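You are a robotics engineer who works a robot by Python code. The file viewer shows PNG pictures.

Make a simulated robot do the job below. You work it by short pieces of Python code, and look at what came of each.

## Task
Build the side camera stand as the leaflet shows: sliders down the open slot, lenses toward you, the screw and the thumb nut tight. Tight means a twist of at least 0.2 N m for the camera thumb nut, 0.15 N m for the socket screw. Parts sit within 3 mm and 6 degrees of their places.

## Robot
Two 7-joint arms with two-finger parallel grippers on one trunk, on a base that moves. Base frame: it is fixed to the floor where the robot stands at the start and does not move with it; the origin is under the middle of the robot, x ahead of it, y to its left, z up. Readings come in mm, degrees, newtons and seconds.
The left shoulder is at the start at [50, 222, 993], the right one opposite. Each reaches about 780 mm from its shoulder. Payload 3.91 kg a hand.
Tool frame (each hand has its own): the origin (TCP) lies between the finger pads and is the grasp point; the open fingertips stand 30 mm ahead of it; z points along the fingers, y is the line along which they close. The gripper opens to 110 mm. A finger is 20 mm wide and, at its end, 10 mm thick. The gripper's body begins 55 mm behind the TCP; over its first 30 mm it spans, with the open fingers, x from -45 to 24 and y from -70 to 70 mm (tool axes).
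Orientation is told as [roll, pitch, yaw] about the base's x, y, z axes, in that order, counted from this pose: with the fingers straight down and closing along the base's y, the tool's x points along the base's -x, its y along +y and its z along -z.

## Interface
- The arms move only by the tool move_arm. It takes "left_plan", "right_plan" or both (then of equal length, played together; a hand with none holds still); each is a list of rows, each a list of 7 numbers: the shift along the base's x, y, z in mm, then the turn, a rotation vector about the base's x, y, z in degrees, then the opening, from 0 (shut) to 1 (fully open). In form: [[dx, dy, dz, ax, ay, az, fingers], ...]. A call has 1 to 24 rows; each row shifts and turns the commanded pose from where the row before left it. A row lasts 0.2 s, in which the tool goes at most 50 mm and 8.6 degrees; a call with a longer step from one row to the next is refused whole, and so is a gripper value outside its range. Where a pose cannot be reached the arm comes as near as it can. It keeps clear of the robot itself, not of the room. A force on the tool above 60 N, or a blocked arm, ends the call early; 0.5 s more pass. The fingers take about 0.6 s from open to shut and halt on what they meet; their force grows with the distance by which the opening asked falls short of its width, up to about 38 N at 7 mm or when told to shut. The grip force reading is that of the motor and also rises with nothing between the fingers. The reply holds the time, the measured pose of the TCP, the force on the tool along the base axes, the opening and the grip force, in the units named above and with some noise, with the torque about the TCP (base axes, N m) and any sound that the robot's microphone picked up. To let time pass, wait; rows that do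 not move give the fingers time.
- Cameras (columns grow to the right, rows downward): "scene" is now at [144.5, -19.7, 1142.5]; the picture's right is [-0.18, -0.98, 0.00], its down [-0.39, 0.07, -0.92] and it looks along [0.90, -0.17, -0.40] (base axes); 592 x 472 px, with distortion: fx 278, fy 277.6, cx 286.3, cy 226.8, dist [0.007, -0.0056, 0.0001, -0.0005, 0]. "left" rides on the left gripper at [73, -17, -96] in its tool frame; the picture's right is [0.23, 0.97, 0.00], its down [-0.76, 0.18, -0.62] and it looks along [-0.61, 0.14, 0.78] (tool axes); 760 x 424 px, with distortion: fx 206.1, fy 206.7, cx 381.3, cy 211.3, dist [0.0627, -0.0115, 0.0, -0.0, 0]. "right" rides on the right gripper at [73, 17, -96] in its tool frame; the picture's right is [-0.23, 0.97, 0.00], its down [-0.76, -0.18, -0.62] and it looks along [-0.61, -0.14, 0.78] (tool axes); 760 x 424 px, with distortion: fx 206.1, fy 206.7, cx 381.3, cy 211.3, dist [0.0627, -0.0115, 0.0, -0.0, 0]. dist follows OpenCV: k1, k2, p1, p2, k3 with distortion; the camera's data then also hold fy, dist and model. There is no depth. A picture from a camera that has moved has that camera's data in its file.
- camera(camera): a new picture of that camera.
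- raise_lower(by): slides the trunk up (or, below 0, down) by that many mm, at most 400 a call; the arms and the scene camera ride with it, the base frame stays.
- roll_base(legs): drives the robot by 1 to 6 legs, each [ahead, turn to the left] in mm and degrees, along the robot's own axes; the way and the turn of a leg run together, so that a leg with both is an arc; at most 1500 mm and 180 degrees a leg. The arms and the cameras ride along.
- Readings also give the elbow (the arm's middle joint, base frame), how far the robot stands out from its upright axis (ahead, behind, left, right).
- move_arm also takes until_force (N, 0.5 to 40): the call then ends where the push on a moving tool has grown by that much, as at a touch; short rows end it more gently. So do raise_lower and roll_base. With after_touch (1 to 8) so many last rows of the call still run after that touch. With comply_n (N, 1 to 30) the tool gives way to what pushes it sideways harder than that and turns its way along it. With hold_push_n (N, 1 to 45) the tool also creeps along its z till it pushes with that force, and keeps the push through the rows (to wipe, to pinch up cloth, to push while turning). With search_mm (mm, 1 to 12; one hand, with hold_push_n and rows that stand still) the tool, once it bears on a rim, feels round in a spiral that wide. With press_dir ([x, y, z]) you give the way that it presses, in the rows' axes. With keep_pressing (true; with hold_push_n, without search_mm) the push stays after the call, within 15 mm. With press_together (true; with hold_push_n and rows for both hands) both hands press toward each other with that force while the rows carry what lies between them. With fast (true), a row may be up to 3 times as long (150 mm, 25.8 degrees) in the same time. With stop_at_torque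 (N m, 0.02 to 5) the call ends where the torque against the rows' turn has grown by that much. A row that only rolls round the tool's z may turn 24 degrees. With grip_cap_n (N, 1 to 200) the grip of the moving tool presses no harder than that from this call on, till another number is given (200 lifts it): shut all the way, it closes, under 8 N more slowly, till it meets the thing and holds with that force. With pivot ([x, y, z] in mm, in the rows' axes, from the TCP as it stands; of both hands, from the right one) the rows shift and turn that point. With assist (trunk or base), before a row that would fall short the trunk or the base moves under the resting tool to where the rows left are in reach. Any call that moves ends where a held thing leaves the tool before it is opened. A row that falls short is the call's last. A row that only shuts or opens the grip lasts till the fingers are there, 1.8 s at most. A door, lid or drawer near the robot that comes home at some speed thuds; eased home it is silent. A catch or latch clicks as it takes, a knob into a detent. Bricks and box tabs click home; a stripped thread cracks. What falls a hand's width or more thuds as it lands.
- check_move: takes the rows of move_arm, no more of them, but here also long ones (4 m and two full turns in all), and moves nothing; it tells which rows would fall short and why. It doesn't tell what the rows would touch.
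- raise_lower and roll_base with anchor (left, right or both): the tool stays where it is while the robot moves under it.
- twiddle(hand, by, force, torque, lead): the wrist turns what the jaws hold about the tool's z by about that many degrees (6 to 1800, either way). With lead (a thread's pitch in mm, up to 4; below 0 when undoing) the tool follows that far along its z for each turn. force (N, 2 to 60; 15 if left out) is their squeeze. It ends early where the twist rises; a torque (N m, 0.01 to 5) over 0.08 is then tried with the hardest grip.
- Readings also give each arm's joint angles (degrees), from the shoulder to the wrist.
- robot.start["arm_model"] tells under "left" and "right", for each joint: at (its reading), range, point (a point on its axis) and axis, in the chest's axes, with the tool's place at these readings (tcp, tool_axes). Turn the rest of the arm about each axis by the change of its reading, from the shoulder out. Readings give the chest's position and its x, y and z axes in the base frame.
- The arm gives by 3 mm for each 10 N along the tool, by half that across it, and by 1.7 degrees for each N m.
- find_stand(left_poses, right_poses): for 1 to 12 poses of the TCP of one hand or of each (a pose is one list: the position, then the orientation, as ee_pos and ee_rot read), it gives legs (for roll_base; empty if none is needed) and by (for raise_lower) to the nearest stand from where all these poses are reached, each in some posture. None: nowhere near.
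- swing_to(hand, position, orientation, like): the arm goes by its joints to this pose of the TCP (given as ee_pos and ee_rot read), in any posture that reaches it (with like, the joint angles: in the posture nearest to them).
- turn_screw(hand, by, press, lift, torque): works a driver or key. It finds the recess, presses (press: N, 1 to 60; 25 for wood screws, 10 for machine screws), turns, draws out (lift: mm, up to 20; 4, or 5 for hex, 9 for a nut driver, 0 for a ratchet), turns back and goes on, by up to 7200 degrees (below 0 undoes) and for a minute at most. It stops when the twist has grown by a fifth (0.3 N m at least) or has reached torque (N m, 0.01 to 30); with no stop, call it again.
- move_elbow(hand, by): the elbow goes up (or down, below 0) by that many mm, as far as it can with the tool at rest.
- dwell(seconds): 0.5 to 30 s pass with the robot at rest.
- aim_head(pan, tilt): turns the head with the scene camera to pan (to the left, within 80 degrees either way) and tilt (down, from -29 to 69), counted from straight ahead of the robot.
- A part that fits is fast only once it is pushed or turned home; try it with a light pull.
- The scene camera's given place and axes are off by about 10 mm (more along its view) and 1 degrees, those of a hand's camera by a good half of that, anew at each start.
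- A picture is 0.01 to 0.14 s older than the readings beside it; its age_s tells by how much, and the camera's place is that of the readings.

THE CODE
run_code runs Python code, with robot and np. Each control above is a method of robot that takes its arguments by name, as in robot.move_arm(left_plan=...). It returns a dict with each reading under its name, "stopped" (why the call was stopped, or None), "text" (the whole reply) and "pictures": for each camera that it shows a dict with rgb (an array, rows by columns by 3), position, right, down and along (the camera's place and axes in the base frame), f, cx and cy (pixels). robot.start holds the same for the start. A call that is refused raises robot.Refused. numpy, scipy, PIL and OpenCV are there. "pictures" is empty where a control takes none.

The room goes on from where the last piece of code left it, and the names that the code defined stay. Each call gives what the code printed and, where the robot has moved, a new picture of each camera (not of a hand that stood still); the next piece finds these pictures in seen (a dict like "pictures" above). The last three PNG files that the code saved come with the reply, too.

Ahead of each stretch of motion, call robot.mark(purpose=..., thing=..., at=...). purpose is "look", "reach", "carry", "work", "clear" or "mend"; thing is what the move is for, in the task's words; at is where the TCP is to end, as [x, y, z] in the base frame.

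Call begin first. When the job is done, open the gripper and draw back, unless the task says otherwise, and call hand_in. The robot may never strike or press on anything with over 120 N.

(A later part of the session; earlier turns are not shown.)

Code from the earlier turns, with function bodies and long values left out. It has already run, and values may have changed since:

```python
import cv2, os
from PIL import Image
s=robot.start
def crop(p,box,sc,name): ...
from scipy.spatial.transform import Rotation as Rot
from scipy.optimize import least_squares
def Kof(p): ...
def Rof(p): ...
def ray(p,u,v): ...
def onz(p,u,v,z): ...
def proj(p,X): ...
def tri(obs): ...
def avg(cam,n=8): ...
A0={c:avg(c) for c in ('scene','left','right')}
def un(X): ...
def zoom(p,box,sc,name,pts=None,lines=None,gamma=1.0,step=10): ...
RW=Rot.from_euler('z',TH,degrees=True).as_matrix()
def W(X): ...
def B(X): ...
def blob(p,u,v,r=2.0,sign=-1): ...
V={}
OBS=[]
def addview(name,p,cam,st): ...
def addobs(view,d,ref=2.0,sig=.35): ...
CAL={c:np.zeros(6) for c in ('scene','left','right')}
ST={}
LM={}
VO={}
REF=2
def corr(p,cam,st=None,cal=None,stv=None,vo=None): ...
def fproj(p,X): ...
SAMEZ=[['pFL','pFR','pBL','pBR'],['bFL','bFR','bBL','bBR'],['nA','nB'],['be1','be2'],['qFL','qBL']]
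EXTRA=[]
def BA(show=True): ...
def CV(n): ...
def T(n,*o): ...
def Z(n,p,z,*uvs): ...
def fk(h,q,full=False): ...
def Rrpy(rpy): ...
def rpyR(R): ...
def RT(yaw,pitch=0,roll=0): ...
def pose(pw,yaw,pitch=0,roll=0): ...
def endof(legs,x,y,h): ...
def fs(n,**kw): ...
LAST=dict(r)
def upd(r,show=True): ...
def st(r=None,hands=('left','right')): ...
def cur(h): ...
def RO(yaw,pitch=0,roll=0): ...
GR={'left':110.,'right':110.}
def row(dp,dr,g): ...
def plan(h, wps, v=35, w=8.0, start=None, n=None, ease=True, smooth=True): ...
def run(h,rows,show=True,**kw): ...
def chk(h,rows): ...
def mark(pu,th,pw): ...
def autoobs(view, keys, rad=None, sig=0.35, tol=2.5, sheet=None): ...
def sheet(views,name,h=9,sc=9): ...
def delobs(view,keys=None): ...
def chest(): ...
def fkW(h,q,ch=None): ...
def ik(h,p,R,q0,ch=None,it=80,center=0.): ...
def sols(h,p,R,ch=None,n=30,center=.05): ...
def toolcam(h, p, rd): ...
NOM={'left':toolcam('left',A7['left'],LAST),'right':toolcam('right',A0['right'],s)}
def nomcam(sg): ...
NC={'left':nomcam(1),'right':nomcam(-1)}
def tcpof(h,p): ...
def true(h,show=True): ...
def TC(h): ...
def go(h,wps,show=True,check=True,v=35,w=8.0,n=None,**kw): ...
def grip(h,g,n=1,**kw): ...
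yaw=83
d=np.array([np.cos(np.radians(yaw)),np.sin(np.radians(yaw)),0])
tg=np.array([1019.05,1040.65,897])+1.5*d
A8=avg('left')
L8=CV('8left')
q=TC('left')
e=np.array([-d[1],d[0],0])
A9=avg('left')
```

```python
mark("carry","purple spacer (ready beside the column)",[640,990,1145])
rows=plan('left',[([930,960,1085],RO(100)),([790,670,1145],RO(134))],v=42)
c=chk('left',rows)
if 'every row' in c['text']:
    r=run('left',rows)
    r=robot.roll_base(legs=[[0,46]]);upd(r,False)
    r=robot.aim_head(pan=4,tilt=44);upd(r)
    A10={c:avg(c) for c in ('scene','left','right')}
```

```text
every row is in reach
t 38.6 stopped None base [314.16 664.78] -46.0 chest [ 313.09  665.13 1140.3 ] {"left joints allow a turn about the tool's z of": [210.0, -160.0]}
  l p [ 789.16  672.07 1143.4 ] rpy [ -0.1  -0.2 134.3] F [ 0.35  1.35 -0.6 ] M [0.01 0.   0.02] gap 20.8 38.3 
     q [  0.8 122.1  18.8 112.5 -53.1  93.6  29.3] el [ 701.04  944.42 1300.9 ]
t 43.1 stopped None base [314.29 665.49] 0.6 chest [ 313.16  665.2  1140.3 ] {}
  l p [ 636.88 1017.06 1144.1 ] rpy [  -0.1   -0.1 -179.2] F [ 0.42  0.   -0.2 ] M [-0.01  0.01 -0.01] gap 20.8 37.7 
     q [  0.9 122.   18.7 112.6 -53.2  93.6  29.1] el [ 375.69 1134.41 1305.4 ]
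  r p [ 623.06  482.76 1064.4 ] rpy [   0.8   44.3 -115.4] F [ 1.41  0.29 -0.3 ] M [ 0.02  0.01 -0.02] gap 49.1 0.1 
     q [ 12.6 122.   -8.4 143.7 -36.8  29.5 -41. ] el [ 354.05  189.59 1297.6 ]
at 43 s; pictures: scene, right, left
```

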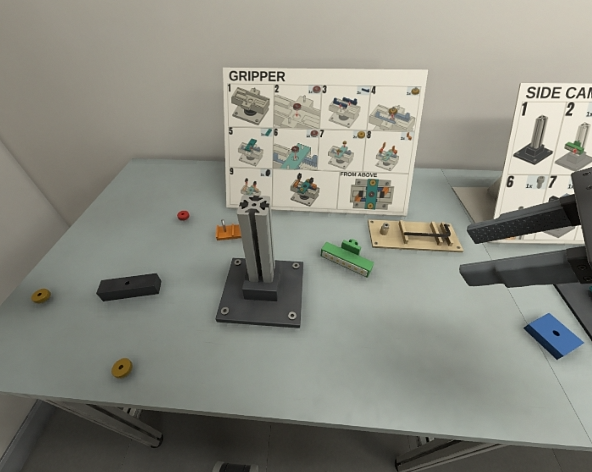

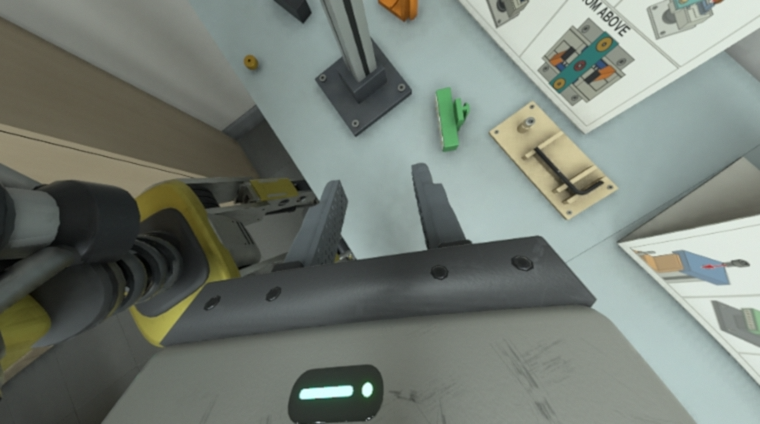

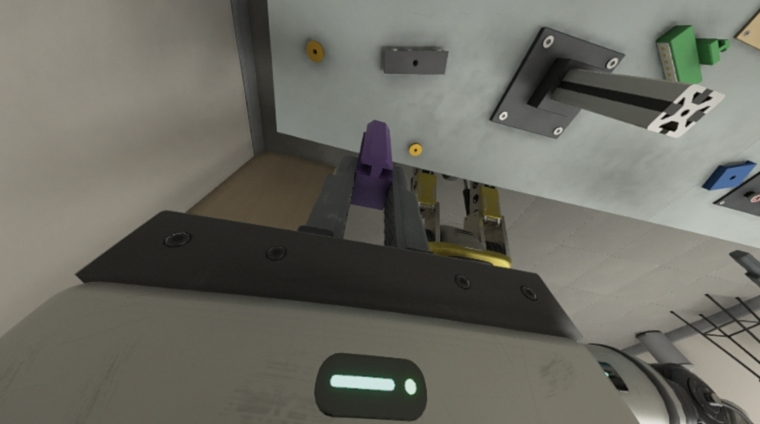

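```python
import inspect
for c in A10: addview('10'+c,A10[c],c,2)
for v in V:
    if V[v]['st']==3: V[v]['st']=2
VS=np.array([.6,.6,.6,.12,.12,.12])
def BA(show=True):
    cnt={}
    for o in OBS: cnt[o[1]]=cnt.get(o[1],0)+1
    names=[k for k in cnt if cnt[k]>1]
    for k in names:
        if k not in LM: LM[k]=tri([(corr(V[o[0]]['p'],V[o[0]]['cam']),o[2],o[3]) for o in OBS if o[1]==k])[0]
    vs=sorted({o[0] for o in OBS});sts=sorted({V[v]['st'] for v in vs}-{REF});cams=list(CAL)
    by={v:[o for o in OBS if o[0]==v and o[1] in names] for v in vs}
    x0=np.concatenate([CAL[c] for c in cams]+[ST.get(s_,np.zeros(3)) for s_ in sts]+[VO.get(v,np.zeros(6)) for v in vs]+[LM[k] for k in names])
    ob=[o for v in vs for o in by[v]];iv=np.array([vs.index(o[0]) for o in ob]);il=np.array([names.index(o[1]) for o in ob]);uv=np.array([o[2:4] for o in ob]);sg=np.array([o[4] for o in ob])[:,None]
    ic=np.array([cams.index(V[v]['cam']) for v in vs]);ist=np.array([(sts+[REF]).index(V[v]['st']) for v in vs])
    Rv=Rot.from_matrix(np.array([Rof(V[v]['p']).T for v in vs]));Pv=np.array([V[v]['p']['position'] for v in vs])
    I=np.array([[V[v]['p'][k] for k in('f','fy','cx','cy')]+list(V[v]['p']['dist']) for v in vs])[iv]
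    def unp(x):
        i=0;C={};S={};L={};O={}
        for c in cams:C[c]=x[i:i+6];i+=6
        for s_ in sts:S[s_]=x[i:i+3];i+=3
        for v in vs:O[v]=x[i:i+6];i+=6
        for k in names:L[k]=x[i:i+3];i+=3
        S[REF]=np.zeros(3)
        return C,S,O,L
    def res(x,rep=False):
        C,S,O,L=unp(x);c=np.array(list(C.values()))[ic];s_=np.array(list(S.values()))[ist];o=np.array(list(O.values()));l=np.array(list(L.values()))
        pos=Pv+Rv.apply(c[:,:3])+s_*[1,1,0]+o[:,:3]
        R=Rot.from_rotvec(np.radians(o[:,3:]))*Rot.from_rotvec(np.radians(s_*[0,0,1]))*Rv*Rot.from_rotvec(np.radians(c[:,3:]))
        cc=np.einsum('nji,nj->ni',R.as_matrix()[iv],l[il]-pos[iv]);X=cc[:,0]/cc[:,2];Y=cc[:,1]/cc[:,2];r2=X*X+Y*Y;k=1+I[:,4]*r2+I[:,5]*r2*r2;p1=I[:,6];p2=I[:,7]
        e=np.c_[I[:,0]*(X*k+2*p1*X*Y+p2*(r2+2*X*X))+I[:,2],I[:,1]*(Y*k+p1*(r2+2*Y*Y)+2*p2*X*Y)+I[:,3]]-uv
        if rep:
            for j,v in enumerate(vs):
                m=iv==j
                if m.any() and (rep is True or v in rep): print(v,'rms',np.sqrt((e[m]**2).mean()).round(2),W(O[v][:3]),W(O[v][3:]),[(o_[1],ee.round(1)) for o_,ee in zip(by[v],e[m]) if abs(ee).max()>.8])
        r=[(e/sg).ravel(),(o/VS).ravel(),C['scene']/np.array([6,6,10,.7,.7,.7])]
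        for c_ in('left','right'): r.append(C[c_]/np.array([4,4,6,.5,.5,.5]))
        for k_ in sts: r.append(S[k_]/np.array([1,1,.1]))
        for g in SAMEZ:
            z=np.array([L[k][2] for k in g if k in L]); r.append((z-z.mean())/.1)
        ps=[L[k] for k in ('pFL','pFR','pBR','pBL')]
        r.append((ps[0]+ps[2]-ps[1]-ps[3])[:2]/.1); r.append([(np.linalg.norm(ps[0]-ps[2])-np.linalg.norm(ps[1]-ps[3]))/.1])
        for f in EXTRA: r.append(f(C,L))
        return np.concatenate(r)
    so=least_squares(res,x0,loss='soft_l1',f_scale=2,x_scale='jac',max_nfev=25)
    C,S,O,L=unp(so.x);CAL.update(C);ST.update(S);LM.update(L);VO.update(O)
    cov=np.linalg.pinv(so.jac.T@so.jac);sd=unp(np.sqrt(np.diag(cov)))
    if show:
        res(so.x,show)
        for c in cams: print(c,C[c],'+-',sd[0][c])
        for k in names: print(k,W(L[k]),'+-',sd[3][k])
autoobs('10scene',['pFL','pFR','pBL','pBR','nA','nB','cam','red','bFL','bFR','bBL','col','screw','blue'])
autoobs('10left',['pFL','pFR','pBL','pBR','nA','nB','cam','col','blue'])
autoobs('10right',['pFL','pFR','pBR','nA','bFL','bFR','bBL','bBR','screw'])
sheet(['10scene','10left','10right'],'a.png')
BA()
zoom(CV('10right'),(420,80,480,160),13,'b.png',gamma=.8)
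zoom(CV('10scene'),(310,230,385,285),15,'c.png',gamma=.8)
```

```text
0left rms 0.08 [-0.04 -0.02  0.07] [-0.02 -0.01 -0.02] []
0right rms 0.1 [0.04 0.12 0.06] [ 0.03 -0.02  0.04] []
0scene rms 0.18 [-0.1  -0.11  0.01] [ 0.06  0.03 -0.01] []
10left rms 0.1 [-0.09 -0.04 -0.11] [-0.   -0.01 -0.05] []
10right rms 0.1 [ 0.03  0.17 -0.12] [ 0.01 -0.   -0.04] []
10scene rms 0.08 [ 0.02  0.03 -0.1 ] [-0.02  0.01  0.01] []
1scene rms 0.27 [0.04 0.02 0.05] [-0.01 -0.03  0.02] []
2left rms 0.15 [-0.04  0.07  0.05] [ 0.03 -0.03  0.07] []
2right rms 0.15 [ 0.04 -0.06  0.17] [-0.05 -0.06 -0.  ] []
2scene rms 0.38 [ 0.04 -0.11  0.04] [-0.03 -0.03 -0.03] []
3left rms 0.09 [ 0.35  0.06 -0.27] [ 0.04 -0.06 -0.  ] []
3right rms 0.13 [-0.27  0.17  0.1 ] [-0.02  0.    0.06] []
3scene rms 0.12 [ 0.11 -0.02  0.06] [0.   0.02 0.  ] []
4scene rms 0.05 [-0.01  0.04  0.17] [ 0.01 -0.04  0.02] []
5left rms 0.09 [-0.14  0.1   0.41] [ 0.04  0.02 -0.01] []
5right rms 0.1 [-0.17 -0.21  0.02] [ 0.    0.01 -0.06] []
5scene rms 0.06 [ 0.09 -0.02 -0.13] [0.   0.02 0.  ] []
6left rms 0.11 [-0.13 -0.02 -0.1 ] [-0.01  0.05  0.06] []
6right rms 0.11 [ 0.14  0.03 -0.27] [ 0.01 -0.01  0.  ] []
6scene rms 0.07 [ 0.03 -0.06 -0.12] [-0.01  0.02  0.01] []
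7left rms 0.11 [ 0.63 -1.02  0.1 ] [-0.07  0.03  0.04] []
8left rms 0.08 [-0.44  0.75 -0.1 ] [ 0.05 -0.04 -0.05] []
scene [ 9.41  3.11 -8.58 -0.8  -0.55  0.4 ] +- [0.75 1.1  1.14 0.09 0.08 0.07]
left [ 6.76  5.34  1.97  0.04  0.24 -0.65] +- [0.53 0.98 1.2  0.08 0.07 0.07]
right [ 3.71  0.11 -3.83  0.15 -0.11 -0.52] +- [0.68 0.8  1.42 0.09 0.07 0.09]
pFR [659.58 678.08 835.86] +- [0.46 0.41 1.3 ]
pFL [659.51 789.91 835.88] +- [0.48 0.4  1.3 ]
pBR [761.6  678.15 835.85] +- [0.52 0.44 1.3 ]
pBL [761.52 789.99 835.86] +- [0.5  0.46 1.3 ]
col [ 720.63  733.9  1016.95] +- [0.47 0.45 1.35]
red [890.45 944.51 833.71] +- [0.54 0.57 1.4 ]
cam [693.58 971.42 845.5 ] +- [0.53 0.48 1.36]
nA [561.85 919.23 833.35] +- [0.5  0.44 1.35]
nB [ 666.38 1123.73  833.35] +- [0.62 0.6  1.35]
bFR [838.54 352.34 826.38] +- [0.73 0.8  1.43]
bFL [838.49 516.23 826.38] +- [0.71 0.64 1.43]
bBL [902.41 516.16 826.38] +- [0.82 0.72 1.43]
bBR [902.59 352.21 826.38] +- [0.85 0.91 1.43]
blue [661.85 270.06 834.68] +- [0.7  0.76 1.4 ]
be1 [640.97 174.05 841.56] +- [0.82 0.89 1.47]
be2 [640.96 104.01 841.56] +- [0.83 0.99 1.47]
qFL [608.62 201.41 826.75] +- [0.78 0.81 1.44]
qBL [772.78 201.11 826.76] +- [0.81 0.99 1.44]
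screw [871.31 495.27 848.65] +- [0.92 0.96 1.64]
puFL [1010.17 1053.75  888.27] +- [0.85 0.86 1.76]
puFR [1031.76 1051.11  888.17] +- [1.36 1.15 2.67]
puBL [1007.07 1030.27  886.71] +- [0.92 1.24 2.87]
at 43 s; pictures: a.png, b.png, c.png
```

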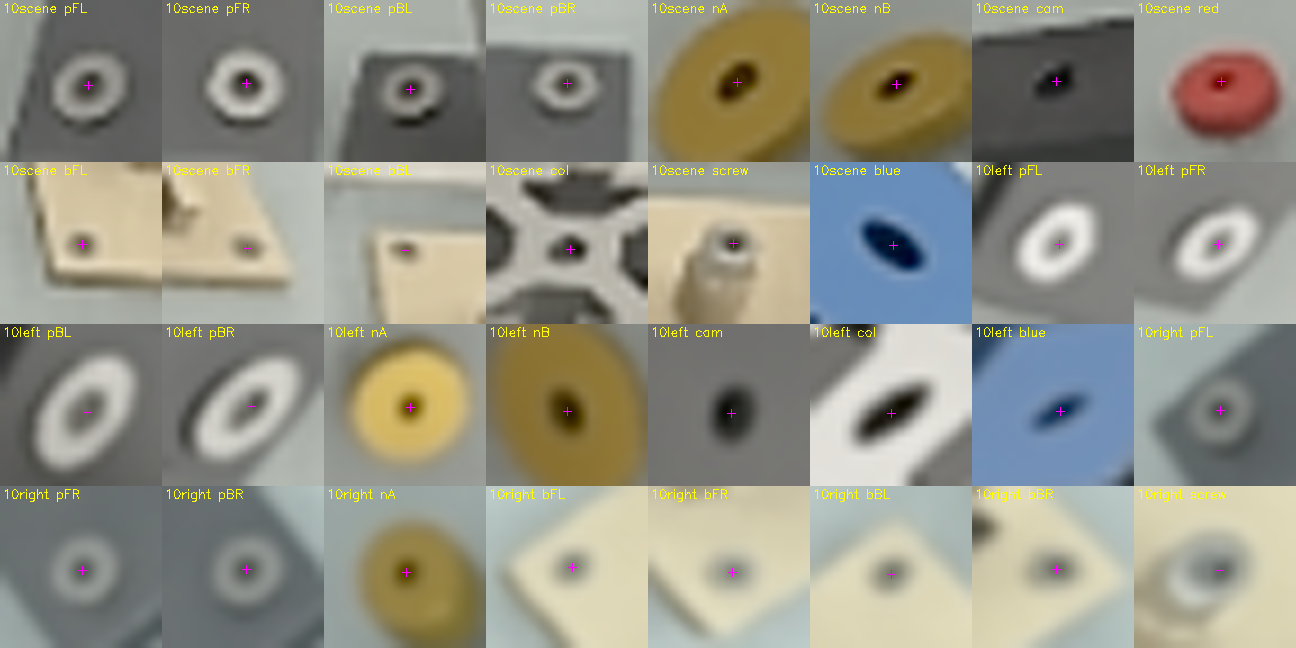

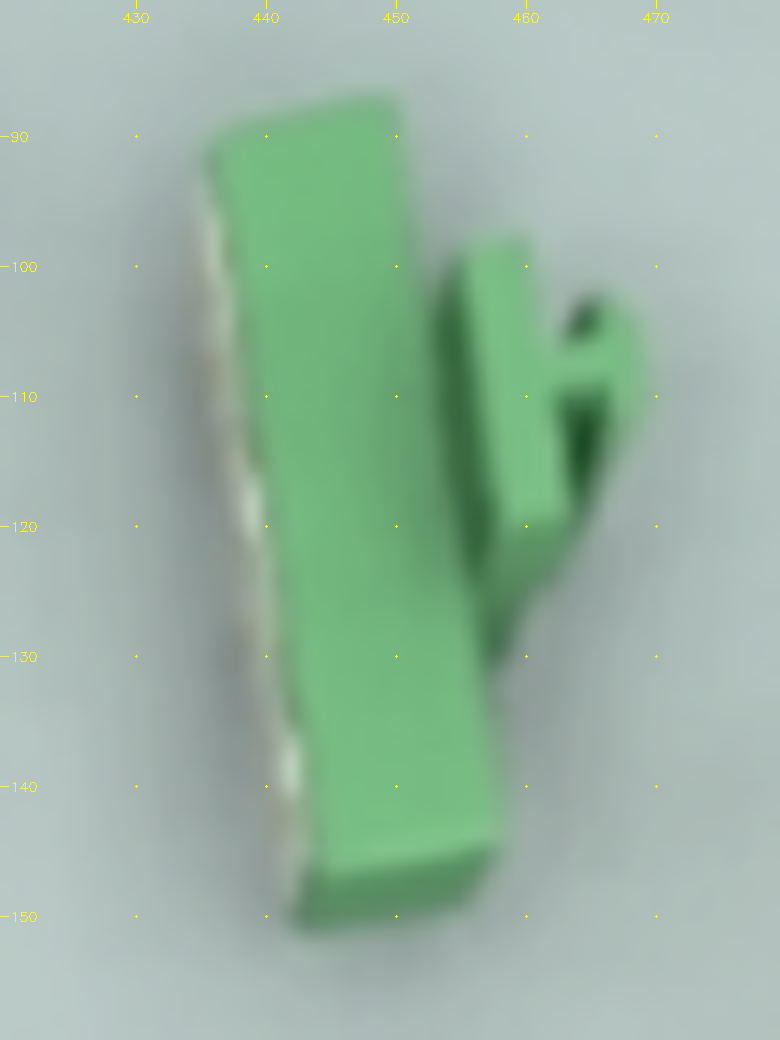

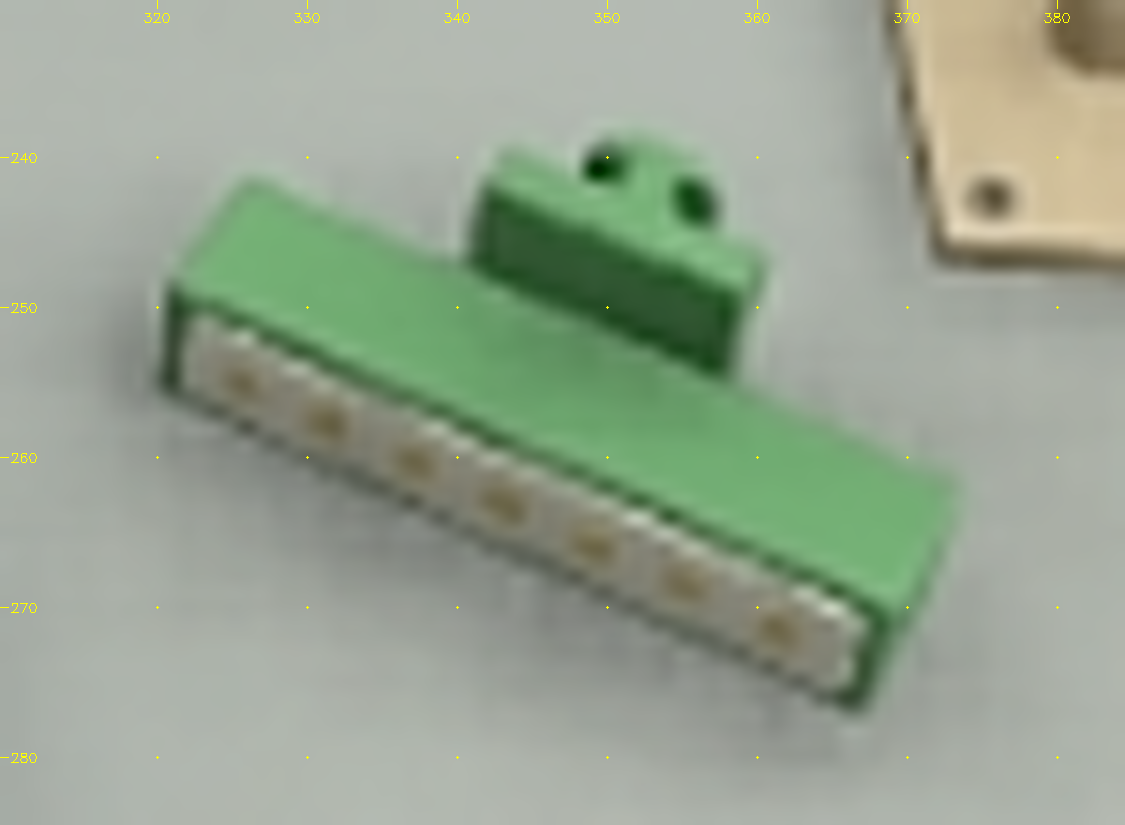

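```python
S10,L10,R10=[CV('10'+c) for c in('scene','left','right')];L6=CV('6left');L3=CV('3left')
ZT=822.3
def Rz(a): return Rot.from_euler('z',a,degrees=True).as_matrix()
# part frame: origin at bottom centre of the sliding face, x toward the T
def gverts(x):
    L,D,H,t,w,h=x
    return dict(tFR=[-t-D,-L/2,H],tFL=[-t-D,L/2,H],tBR=[-t,-L/2,H],tBL=[-t,L/2,H],bFR=[-t-D,-L/2,0],bFL=[-t-D,L/2,0],bBR=[-t,-L/2,0],pFR=[-t,-w/2,h],pFL=[-t,w/2,h],pBR=[0,-w/2,h],pBL=[0,w/2,h])
gob=[(R10,dict(tFL=(435.5,89.7),tBL=(450,86.3),tFR=(443.8,146.8),tBR=(458.3,144.5),bFR=(442,151.6),bBR=(455.3,149.3),pFL=(455.3,98.5),pBL=(460.3,97),pFR=(458.4,120.5),pBR=(463.4,119.3))),
(S10,dict(tFL=(320.6,248.3),tBL=(326.2,240.8),tFR=(369.2,270.3),tBR=(373.8,261.7),bFR=(367.3,277.4),bFL=(320.1,255.4),pFL=(341.6,241.7),pBL=(343.2,239),pFR=(359,249.2),pBR=(360.8,246.2))),
(L6,dict(tFR=(430.7,65.8),tFL=(478.8,60.6),tBL=(476.5,74),tBR=(430.7,79.3),pFR=(445.6,78.6),pFL=(463.7,76.6),pBL=(462.8,81.4),pBR=(445.4,83.2)))]
def fitpart(vf,obs,x0,z=None):
    def res(x):
        vs=vf(x[4:]);r=[]
        for p,d in obs:
            X=np.array([vs[k] for k in d])@Rz(x[3]).T+x[:3]
            r.append((fproj(p,B(X))-np.array(list(d.values()))).ravel())
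        if z: r.append([(x[2]-z)*1.])
        return np.concatenate(r)
    so=least_squares(res,x0);print(so.x,'rms',np.sqrt((so.fun**2).mean()));return so.x
gx=fitpart(gverts,gob,[803,572,ZT,-28,97,22,22,8,36,38])
def ortho(p,c,z,half=30,sc=14,name=None,gamma=.8,frame=None,lines=None,step=5):
    # top view on the plane z: picture up = +X, picture left = +Y
    n=int(2*half*sc);i,j=np.mgrid[:n,:n];X=np.stack([c[0]+half-(i+.5)/sc,c[1]+half-(j+.5)/sc,np.full(i.shape,z)],-1).reshape(-1,3)
    if frame is not None: X=X@frame[1].T+frame[0]
    uv=fproj(p,B(X)).reshape(n,n,2).astype(np.float32)
    im=cv2.remap((255*(p['rgb']/255.)**gamma).astype(np.uint8),uv[...,0],uv[...,1],cv2.INTER_CUBIC)
    f=lambda x,y:(int((c[1]+half-y)*sc),int((c[0]+half-x)*sc))
    for a in np.arange(-half+step,half,step):
        cv2.putText(im,'%g'%a,(f(0,c[1]+a)[0]-10,14),0,.42,(255,255,0),1);cv2.putText(im,'%g'%a,(2,f(c[0]+a,0)[1]+4),0,.42,(255,255,0),1)
        for b in np.arange(-half+step,half,step): cv2.circle(im,f(c[0]+a,c[1]+b),1,(255,255,0),-1)
    for L in lines or []:
        for a,b in zip(L[:-1],L[1:]): cv2.line(im,f(*a[:2]),f(*b[:2]),(255,0,0),1,cv2.LINE_AA)
    if name: Image.fromarray(im).save(name)
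    return im
COL=np.array([720.6,734.0,1017.1])
sq=[[COL[:2]+a for a in [(20,20),(20,-20),(-20,-20),(-20,20),(20,20)]]]
Image.fromarray(np.hstack([ortho(p,COL,COL[2],25,10,lines=sq) for p in (L3,L10,S10)])).save('a.png')
```

```text
[804.47 572.48 821.63 -27.94  99.41  23.29  21.57   8.27  36.35  37.61] rms 0.2654040101564772
at 43 s; pictures: a.png
```

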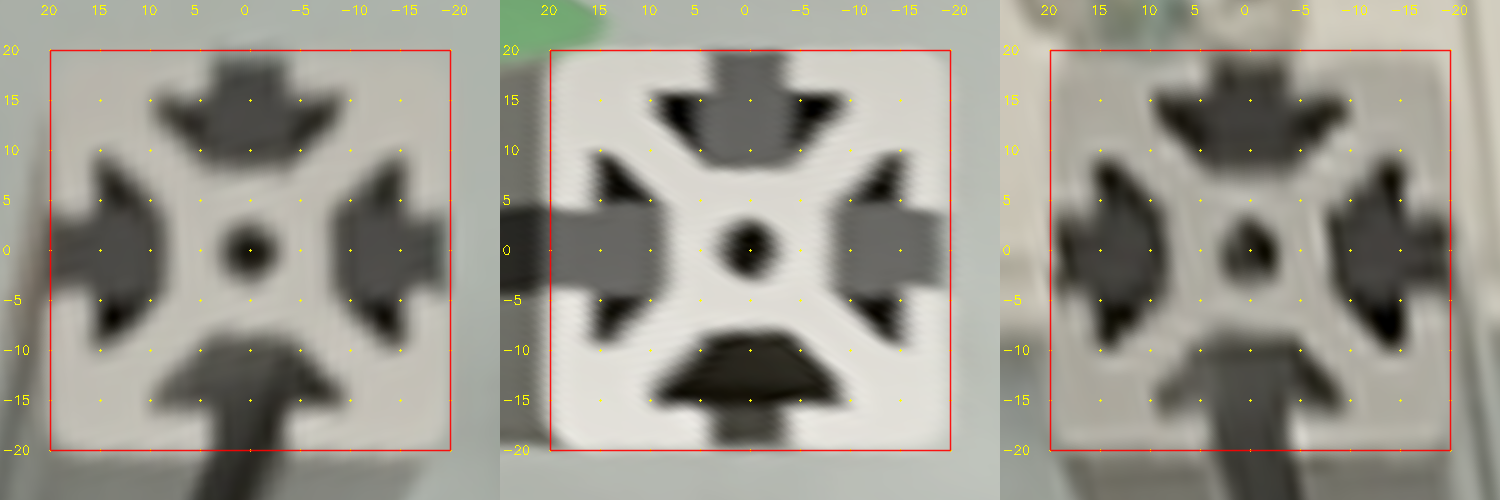

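```python
CMD={}
def est(h):
    a,Ra=true(h,False);b,Rb=cur(h);return (a+b)/2,Rot.from_matrix([Ra,Rb]).mean().as_matrix()
def sync(h): CMD[h]=est(h)
def run(h,rows,show=True,**kw):
    for i in range(0,len(rows),24):
        rr=rows[i:i+24]
        r=robot.move_arm(**{h+'_plan':rr},**kw);upd(r,False);GR[h]=rr[-1][6]*110
        p,R=CMD[h]
        for a in rr: p=p+W(a[:3]);R=Rot.from_rotvec(W(a[3:6]),degrees=True).as_matrix()@R
        CMD[h]=(p,R)
        if r['stopped']: break
    if show:
        st(r,(h,));t,R=true(h,False);print('     cmd',CMD[h][0],rpyR(CMD[h][1]),'read-cmd',cur(h)[0]-CMD[h][0],'cam-cmd',t-CMD[h][0],Rot.from_matrix(R@CMD[h][1].T).as_rotvec(degrees=True))
    return r
def go(h,wps,show=True,check=True,v=35,w=8.0,n=None,**kw):
    rows=plan(h,wps,v=v,w=w,n=n,start=CMD[h])
    if check:
        c=chk(h,rows)
        if 'every row' not in c['text']: raise RuntimeError('not in reach')
    return run(h,rows,show,**kw)
sync('left');sync('right')
Gp,GRm=np.array([804.47,572.48,822.0]),Rz(-27.94)
gt=np.array([-20.2,-51.7,31.0]);gR=RO(-90,45)
tg=Gp+GRm@gt;Rg=GRm@gR
mark("reach","green light bar",tg)
pre=tg+GRm@np.array([0,-14,34])
go('right',[(pre+[-25,-15,50],Rg,50),(pre,Rg,46)])
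A11=avg('right');addview('11right',A11,'right',2)
autoobs('11right',['pFL','pFR','pBR','bFL','bFR','bBL','bBR','screw'],tol=4);sheet(['11right'],'b.png',h=12)
def wire(vs,edges,P,R,p): return [fproj(p,B(np.array([vs[k] for k in e])@R.T+P)) for e in edges]
GE=[['tFR','tFL','tBL','tBR','tFR'],['tFR','bFR','bBR','tBR'],['pFR','pFL','pBL','pBR','pFR']]
R11=CV('11right')
zoom(R11,(310,60,460,210),7,'a.png',lines=wire(gverts(gx[4:]),GE,gx[:3],Rz(gx[3]),R11))
```

```text
every row is in reach
t 45.0 stopped None base [314.29 665.49] 0.6 chest [ 313.23  665.13 1140.3 ] {"right joints allow a turn about the tool's z of": [340.0, -150.0]}
  r p [754.92 526.02 887.2 ] rpy [  -0.3   44.9 -118.1] F [-0.21 -0.07  1.2 ] M [-0.01 -0.01  0.  ] gap 46.7 0.0 
     q [-64.4 132.9  31.1 114.7 -43.9   3.8 -47.3] el [ 564.47  232.91 1218.2 ]
     cmd [755.84 523.9  887.  ] [  -0.     45.   -117.94] read-cmd [-0.92  2.11  0.2 ] cam-cmd [-0.58  1.51 -0.57] [0.02 0.19 0.31]
skip 11right bBR
at 45 s; pictures: scene, right, b.png, a.png
```

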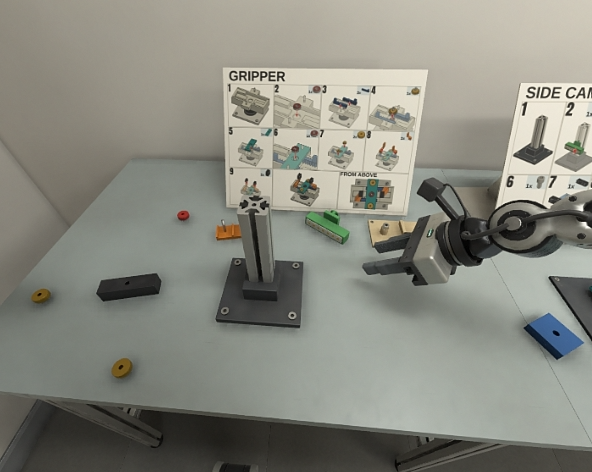

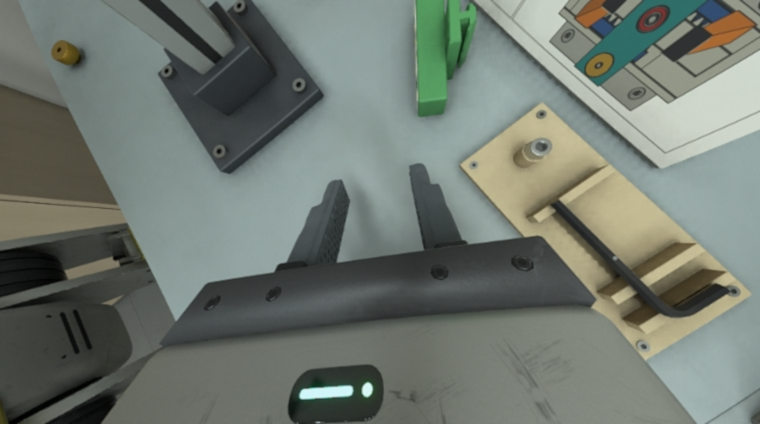

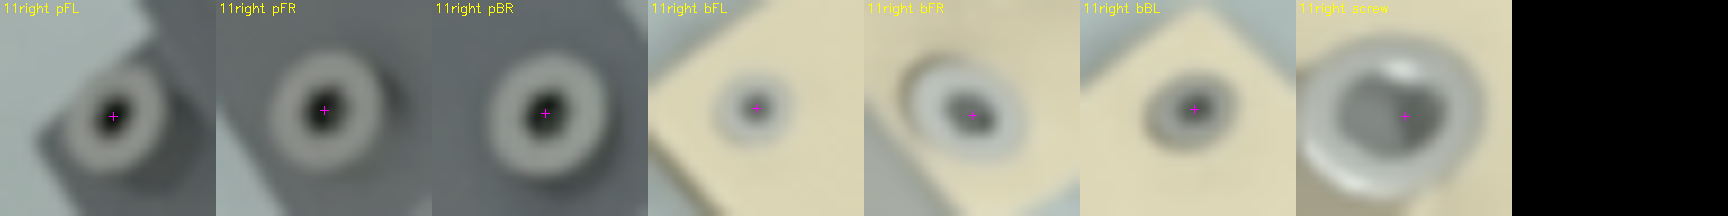

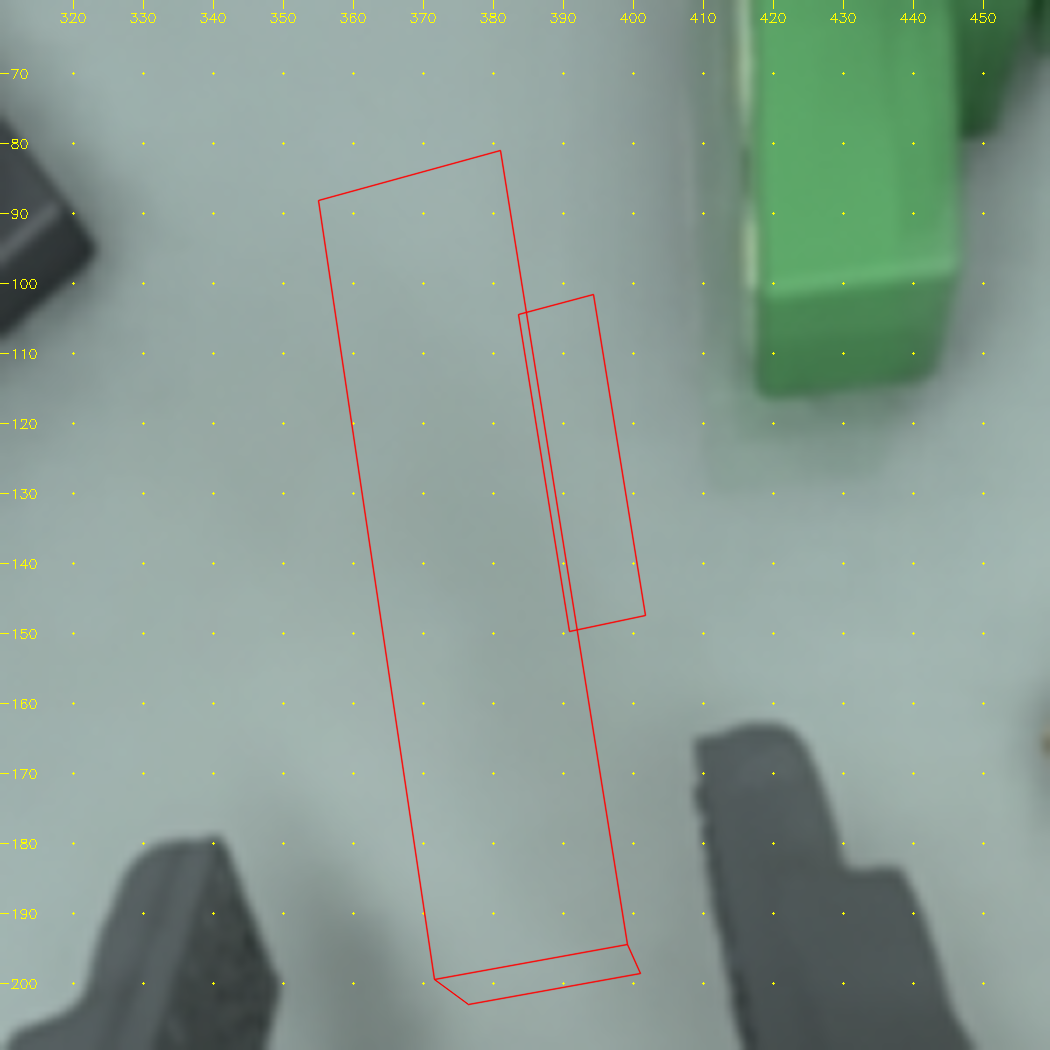

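```python
print(LAST['text'])
A11s=avg('scene');addview('11scene',A11s,'scene',2);S11=CV('11scene')
Image.fromarray(np.vstack([zoom(A10['scene'],(170,150,480,290),4.5,None,step=50),zoom(A11s,(170,150,480,290),4.5,None,step=50)])).save('a.png')
df=np.abs(A10['scene']['rgb'].astype(int)-A11s['rgb']).clip(0,85).astype(np.uint8)*3
Image.fromarray(cv2.resize(df,None,fx=2,fy=2)).save('b.png')
zoom(R11,(395,0,495,125),9,'c.png')
rows=plan('right',[(pre+[-25,-15,50],Rg,50),(pre,Rg,46)],start=(np.array([623.06,482.76,1064.4]),RO(-115.4,44.3,.8)))
p=np.array([623.06,482.76,1064.4]);q=np.array([12.6,122,-8.4,143.7,-36.8,29.5,-41]);R=RO(-115.4,44.3,.8)
for a in rows:
    p=p+W(a[:3]);R=Rot.from_rotvec(W(a[3:6]),degrees=True).as_matrix()@R;q,e,el=ik('right',p,R,q);print(p,q.round(0),el.round(0))
```

```text
time: 45.0
left_ee_pos: [1170.9, 262.6, 1144.1]
left_ee_rot: [-0.1, -0.1, 135.5]
left_wrist_force: [-0.1, -0.5, -0.8]
left_moment: [0.0, 0.01, -0.01]
left_finger_gap: 20.8
left_grasp_force: 38.5
left_joint angles: [0.9, 122.0, 18.7, 112.6, -53.2, 93.6, 29.1]
left_elbow: [1070.6, 530.9, 1305.4]
right_ee_pos: [904.9, -166.6, 887.2]
right_ee_rot: [-0.3, 44.9, -163.4]
right_wrist_force: [-0.2, 0.1, 1.2]
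right_moment: [-0.02, 0.0, 0.0]
right_finger_gap: 46.7
right_grasp_force: 0.0
right_joint angles: [-64.4, 132.9, 31.1, 114.7, -43.9, 3.8, -47.3]
right_elbow: [562.6, -237.4, 1218.2]
right joints allow a turn about the tool's z of: [340.0, -150.0]
trunk travel left (down, up): [-383.0, 100.0]
robot x, y, heading: [694.1, 244.7, -44.7]
stands out: [482.0, 293.0, 545.0, 508.0]
chest position: [693.1, 245.2, 1140.3]
chest axes: [[0.7107, -0.7035, -0.0001], [0.7035, 0.7107, 0.0], [0.0001, 0.0, 1.0]]
head pan, tilt: [4.0, 44.0]
[ 633.4   485.27 1052.18] [  5. 122.  -5. 142. -39.  26. -41.] [ 373.  191. 1298.]
[ 654.07  490.28 1027.75] [ -8. 123.   1. 140. -42.  20. -41.] [ 410.  194. 1298.]
[ 674.74  495.3  1003.31] [-20. 124.   7. 136. -43.  15. -42.] [ 445.  200. 1293.]
[695.42 500.31 978.87] [-31. 126.  13. 132. -44.  11. -43.] [ 478.  207. 1283.]
[715.61 505.57 954.18] [-42. 128.  19. 127. -44.   8. -44.] [ 507.  214. 1268.]
[733.66 511.91 928.35] [-51. 130.  24. 122. -44.   6. -45.] [ 532.  221. 1249.]
[748.84 519.7  900.99] [-60. 132.  29. 117. -44.   4. -47.] [ 555.  230. 1227.]
[755.84 523.9  887.  ] [-64. 133.  31. 115. -44.   4. -47.] [ 565.  235. 1216.]
at 45 s; pictures: a.png, b.png, c.png
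```

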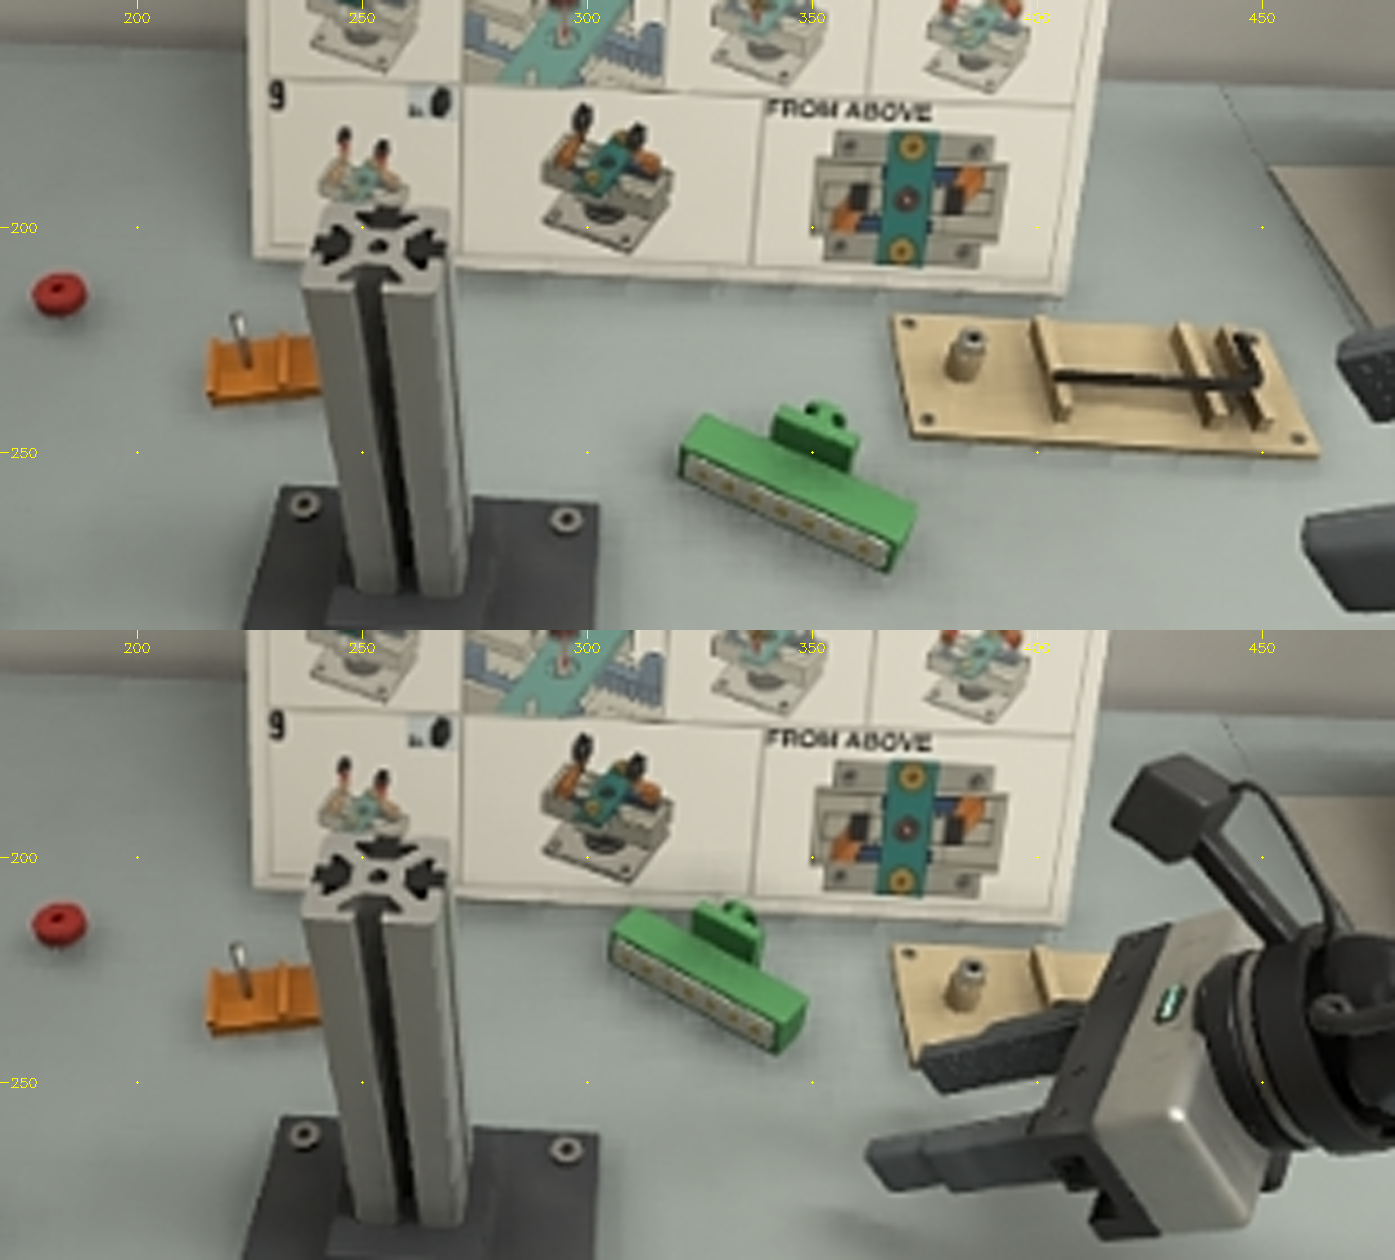

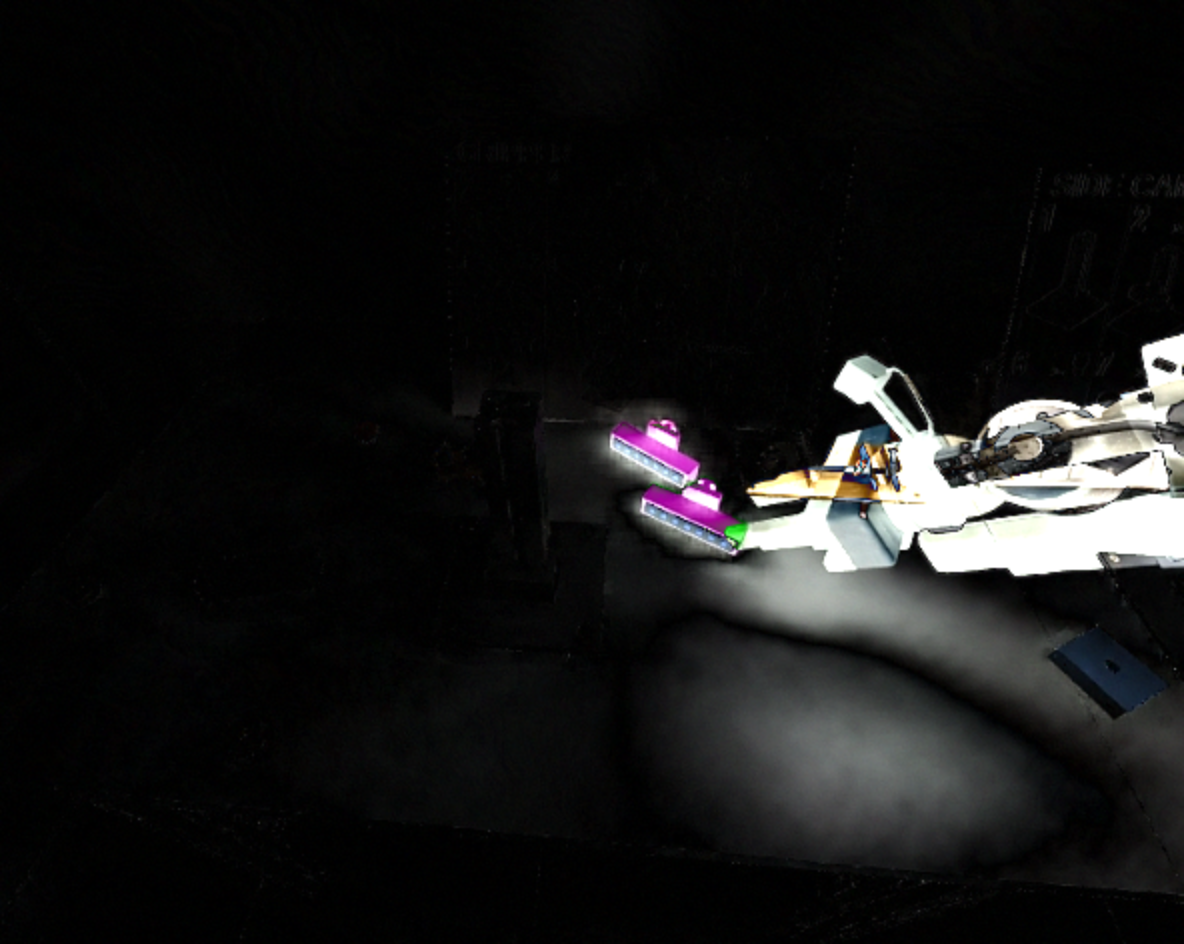

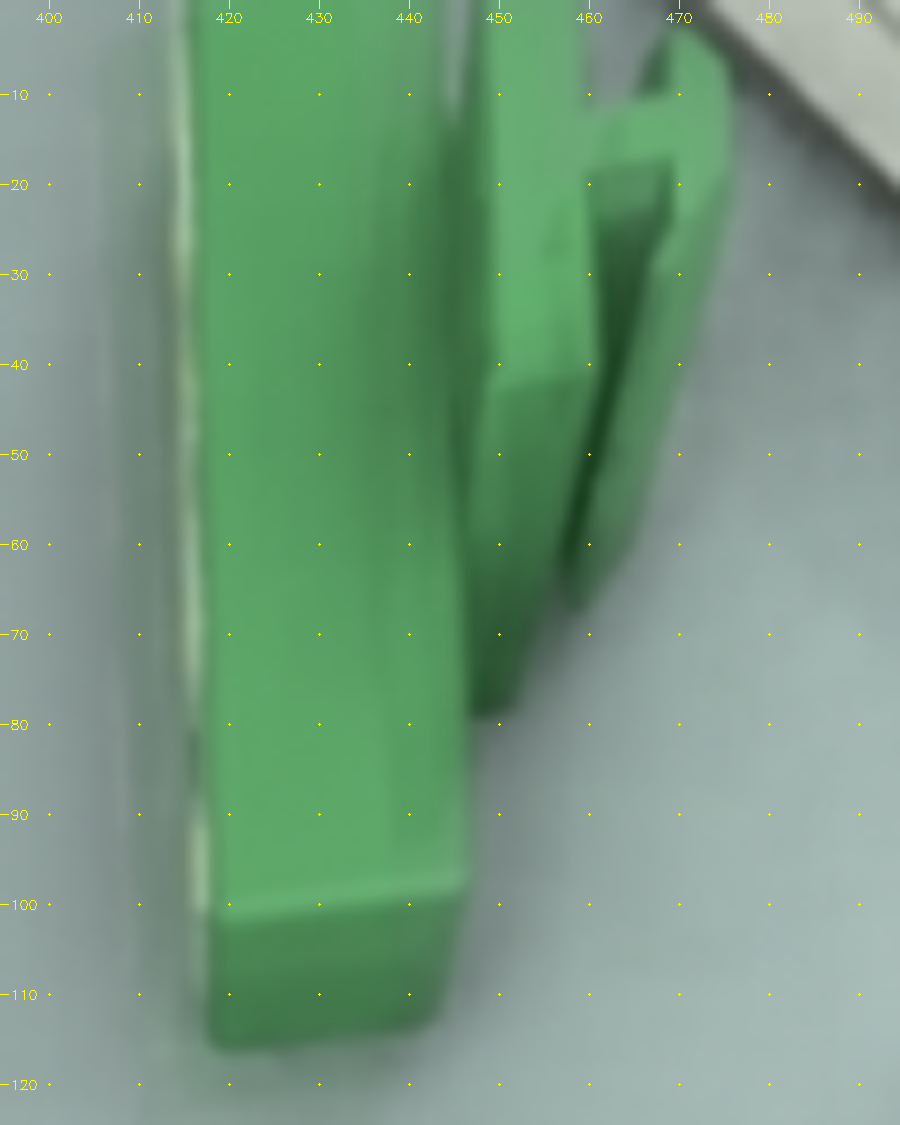

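```python
delobs('11right',['screw']);addobs('11right',dict(nA=(60.5,48.5,3)))
autoobs('11scene',['pFL','pFR','pBL','pBR','nA','nB','cam','red','bBL','col','blue'])
BA(False);print(CAL,W(VO['11right'][:3]));R11=CV('11right');S11=CV('11scene')
gob=[(R11,dict(tFR=(418,102.3),tBR=(446.7,98.6),bFR=(417.6,116.8),bBR=(443,113.8),pFR=(449.6,43),pBR=(461.3,41))),
 (S11,dict(tFL=(304.8,217.3),tBL=(310.3,211),tFR=(343,237.5),tBR=(348.6,231.2),bFR=(341.8,243.9),bFL=(304.3,223.4)))]
g2=fitpart(lambda x:gverts(gx[4:]),gob,[880,600,ZT,-35],z=822)
a=zoom(R11,(395,0,495,125),7,None,lines=wire(gverts(gx[4:]),GE,g2[:3],Rz(g2[3]),R11));b=zoom(S11,(280,170,380,295),7,None,lines=wire(gverts(gx[4:]),GE,g2[:3],Rz(g2[3]),S11))
Image.fromarray(np.hstack([a,b])).save('a.png')
q=TC('right');print(np.array([onz(q,*uv,30) for uv in [(341.3,178.7),(349.7,200.3),(408.5,165)]]))
Gp,GRm=np.r_[g2[:2],822.],Rz(g2[3]);tg=Gp+GRm@gt;Rg=GRm@gR
SL=np.array([700.1,734.0,0])
for P,R in [(tg,Rg),(SL+[0,0,1025]+gt,gR),(SL+[0,0,863]+gt,gR)]:
    print(P);o=sols('right',P,R,n=14)
rows=plan('right',[(tg+[0,0,34],Rg),(tg,Rg),(tg+[0,0,60],Rg),(SL+[0,-80,1030]+gt,gR),(SL+[0,0,1030]+gt,gR),(SL+[0,0,863]+gt,gR)],start=CMD['right']);c=chk('right',rows)
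```

```text
moved 11right nA (60.5, 48.5) (np.float64(58.5), np.float64(49.4))
{'scene': array([ 9.42,  2.9 , -8.74, -0.8 , -0.56,  0.4 ]), 'left': array([ 6.8 ,  5.56,  1.74,  0.04,  0.25, -0.66]), 'right': array([ 3.73,  0.55, -4.13,  0.18, -0.11, -0.52])} [-0.31 -0.32  0.12]
[886.65 606.07 820.84 -35.9 ] rms 0.6177488759068331
[[  9.3  -23.98  30.  ]
 [ -9.89 -24.14  30.  ]
 [  9.2   24.14  30.  ]]
[839.97 576.04 853.  ]
[  26.   17.  -21.   95. -132.   73.  -29.] el [509. 365. 891.] margin 32.0
[ 103.   31. -141.   95. -124.    2.   45.] el [ 626.  305. 1184.] margin 6.0
[ 22.  -6.   2.  95.  29. -88. 132.] el [496. 474. 874.] margin 17.0
[ 103.   30. -141.   95.   39.   -1. -117.] el [ 627.  307. 1186.] margin 6.0
[ 104.   30. -142.   95.   22.   -1.  -99.] el [ 627.  308. 1188.] margin 5.0
[  64.   44.  -84.   95. -108.   35.   -2.] el [ 575.  254. 1043.] margin 49.0
[ 679.9  682.3 1056. ]
[ 62.  28. -48. 118. -93.  81. -10.] el [ 612.  320. 1026.] margin 26.0
[ 119.   37. -112.  118.  -52.   34.  -27.] el [ 589.  281. 1253.] margin 26.0
[ 52.  17. -35. 118.  79. -96. 169.] el [604. 369. 977.] margin 3.0
[ 140.   24. -138.  118.    1.   23.  -72.] el [ 556.  337. 1344.] margin 9.0
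[ 76.  36. -64. 118. -84.  66. -10.] el [ 613.  286. 1089.] margin 26.0
[679.9 682.3 894. ]
[  27.   20.  -38.  115. -117.   84.  -33.] el [510. 357. 894.] margin 29.0
[ 117.   16. -147.  115. -120.  -10.   34.] el [ 632.  376. 1255.] margin 0.0
[ 108.   26. -135.  115.  134.   -8.  132.] el [ 632.  330. 1212.] margin 12.0
[ 18.   5. -24. 115.  52. -99. 138.] el [476. 428. 864.] margin 16.0
[ 112.   21. -141.  115.   12.    5. -102.] el [ 633.  351. 1234.] margin 6.0
[ 111.   23. -139.  115.  -12.    5.  -79.] el [ 633.  343. 1227.] margin 8.0
[  48.   35.  -64.  115. -104.   60.  -24.] el [562. 289. 977.] margin 29.0
right hand would fall short: row 3, 4, 20 (row 3: joint 1 at its end (1 is at the shoulder); short by 29.0 mm and 3.0 degrees; another posture of the arm reaches the last pose; with assist the robot looks for a place from which the rows are in reach)
at 45 s; pictures: scene, a.png
```

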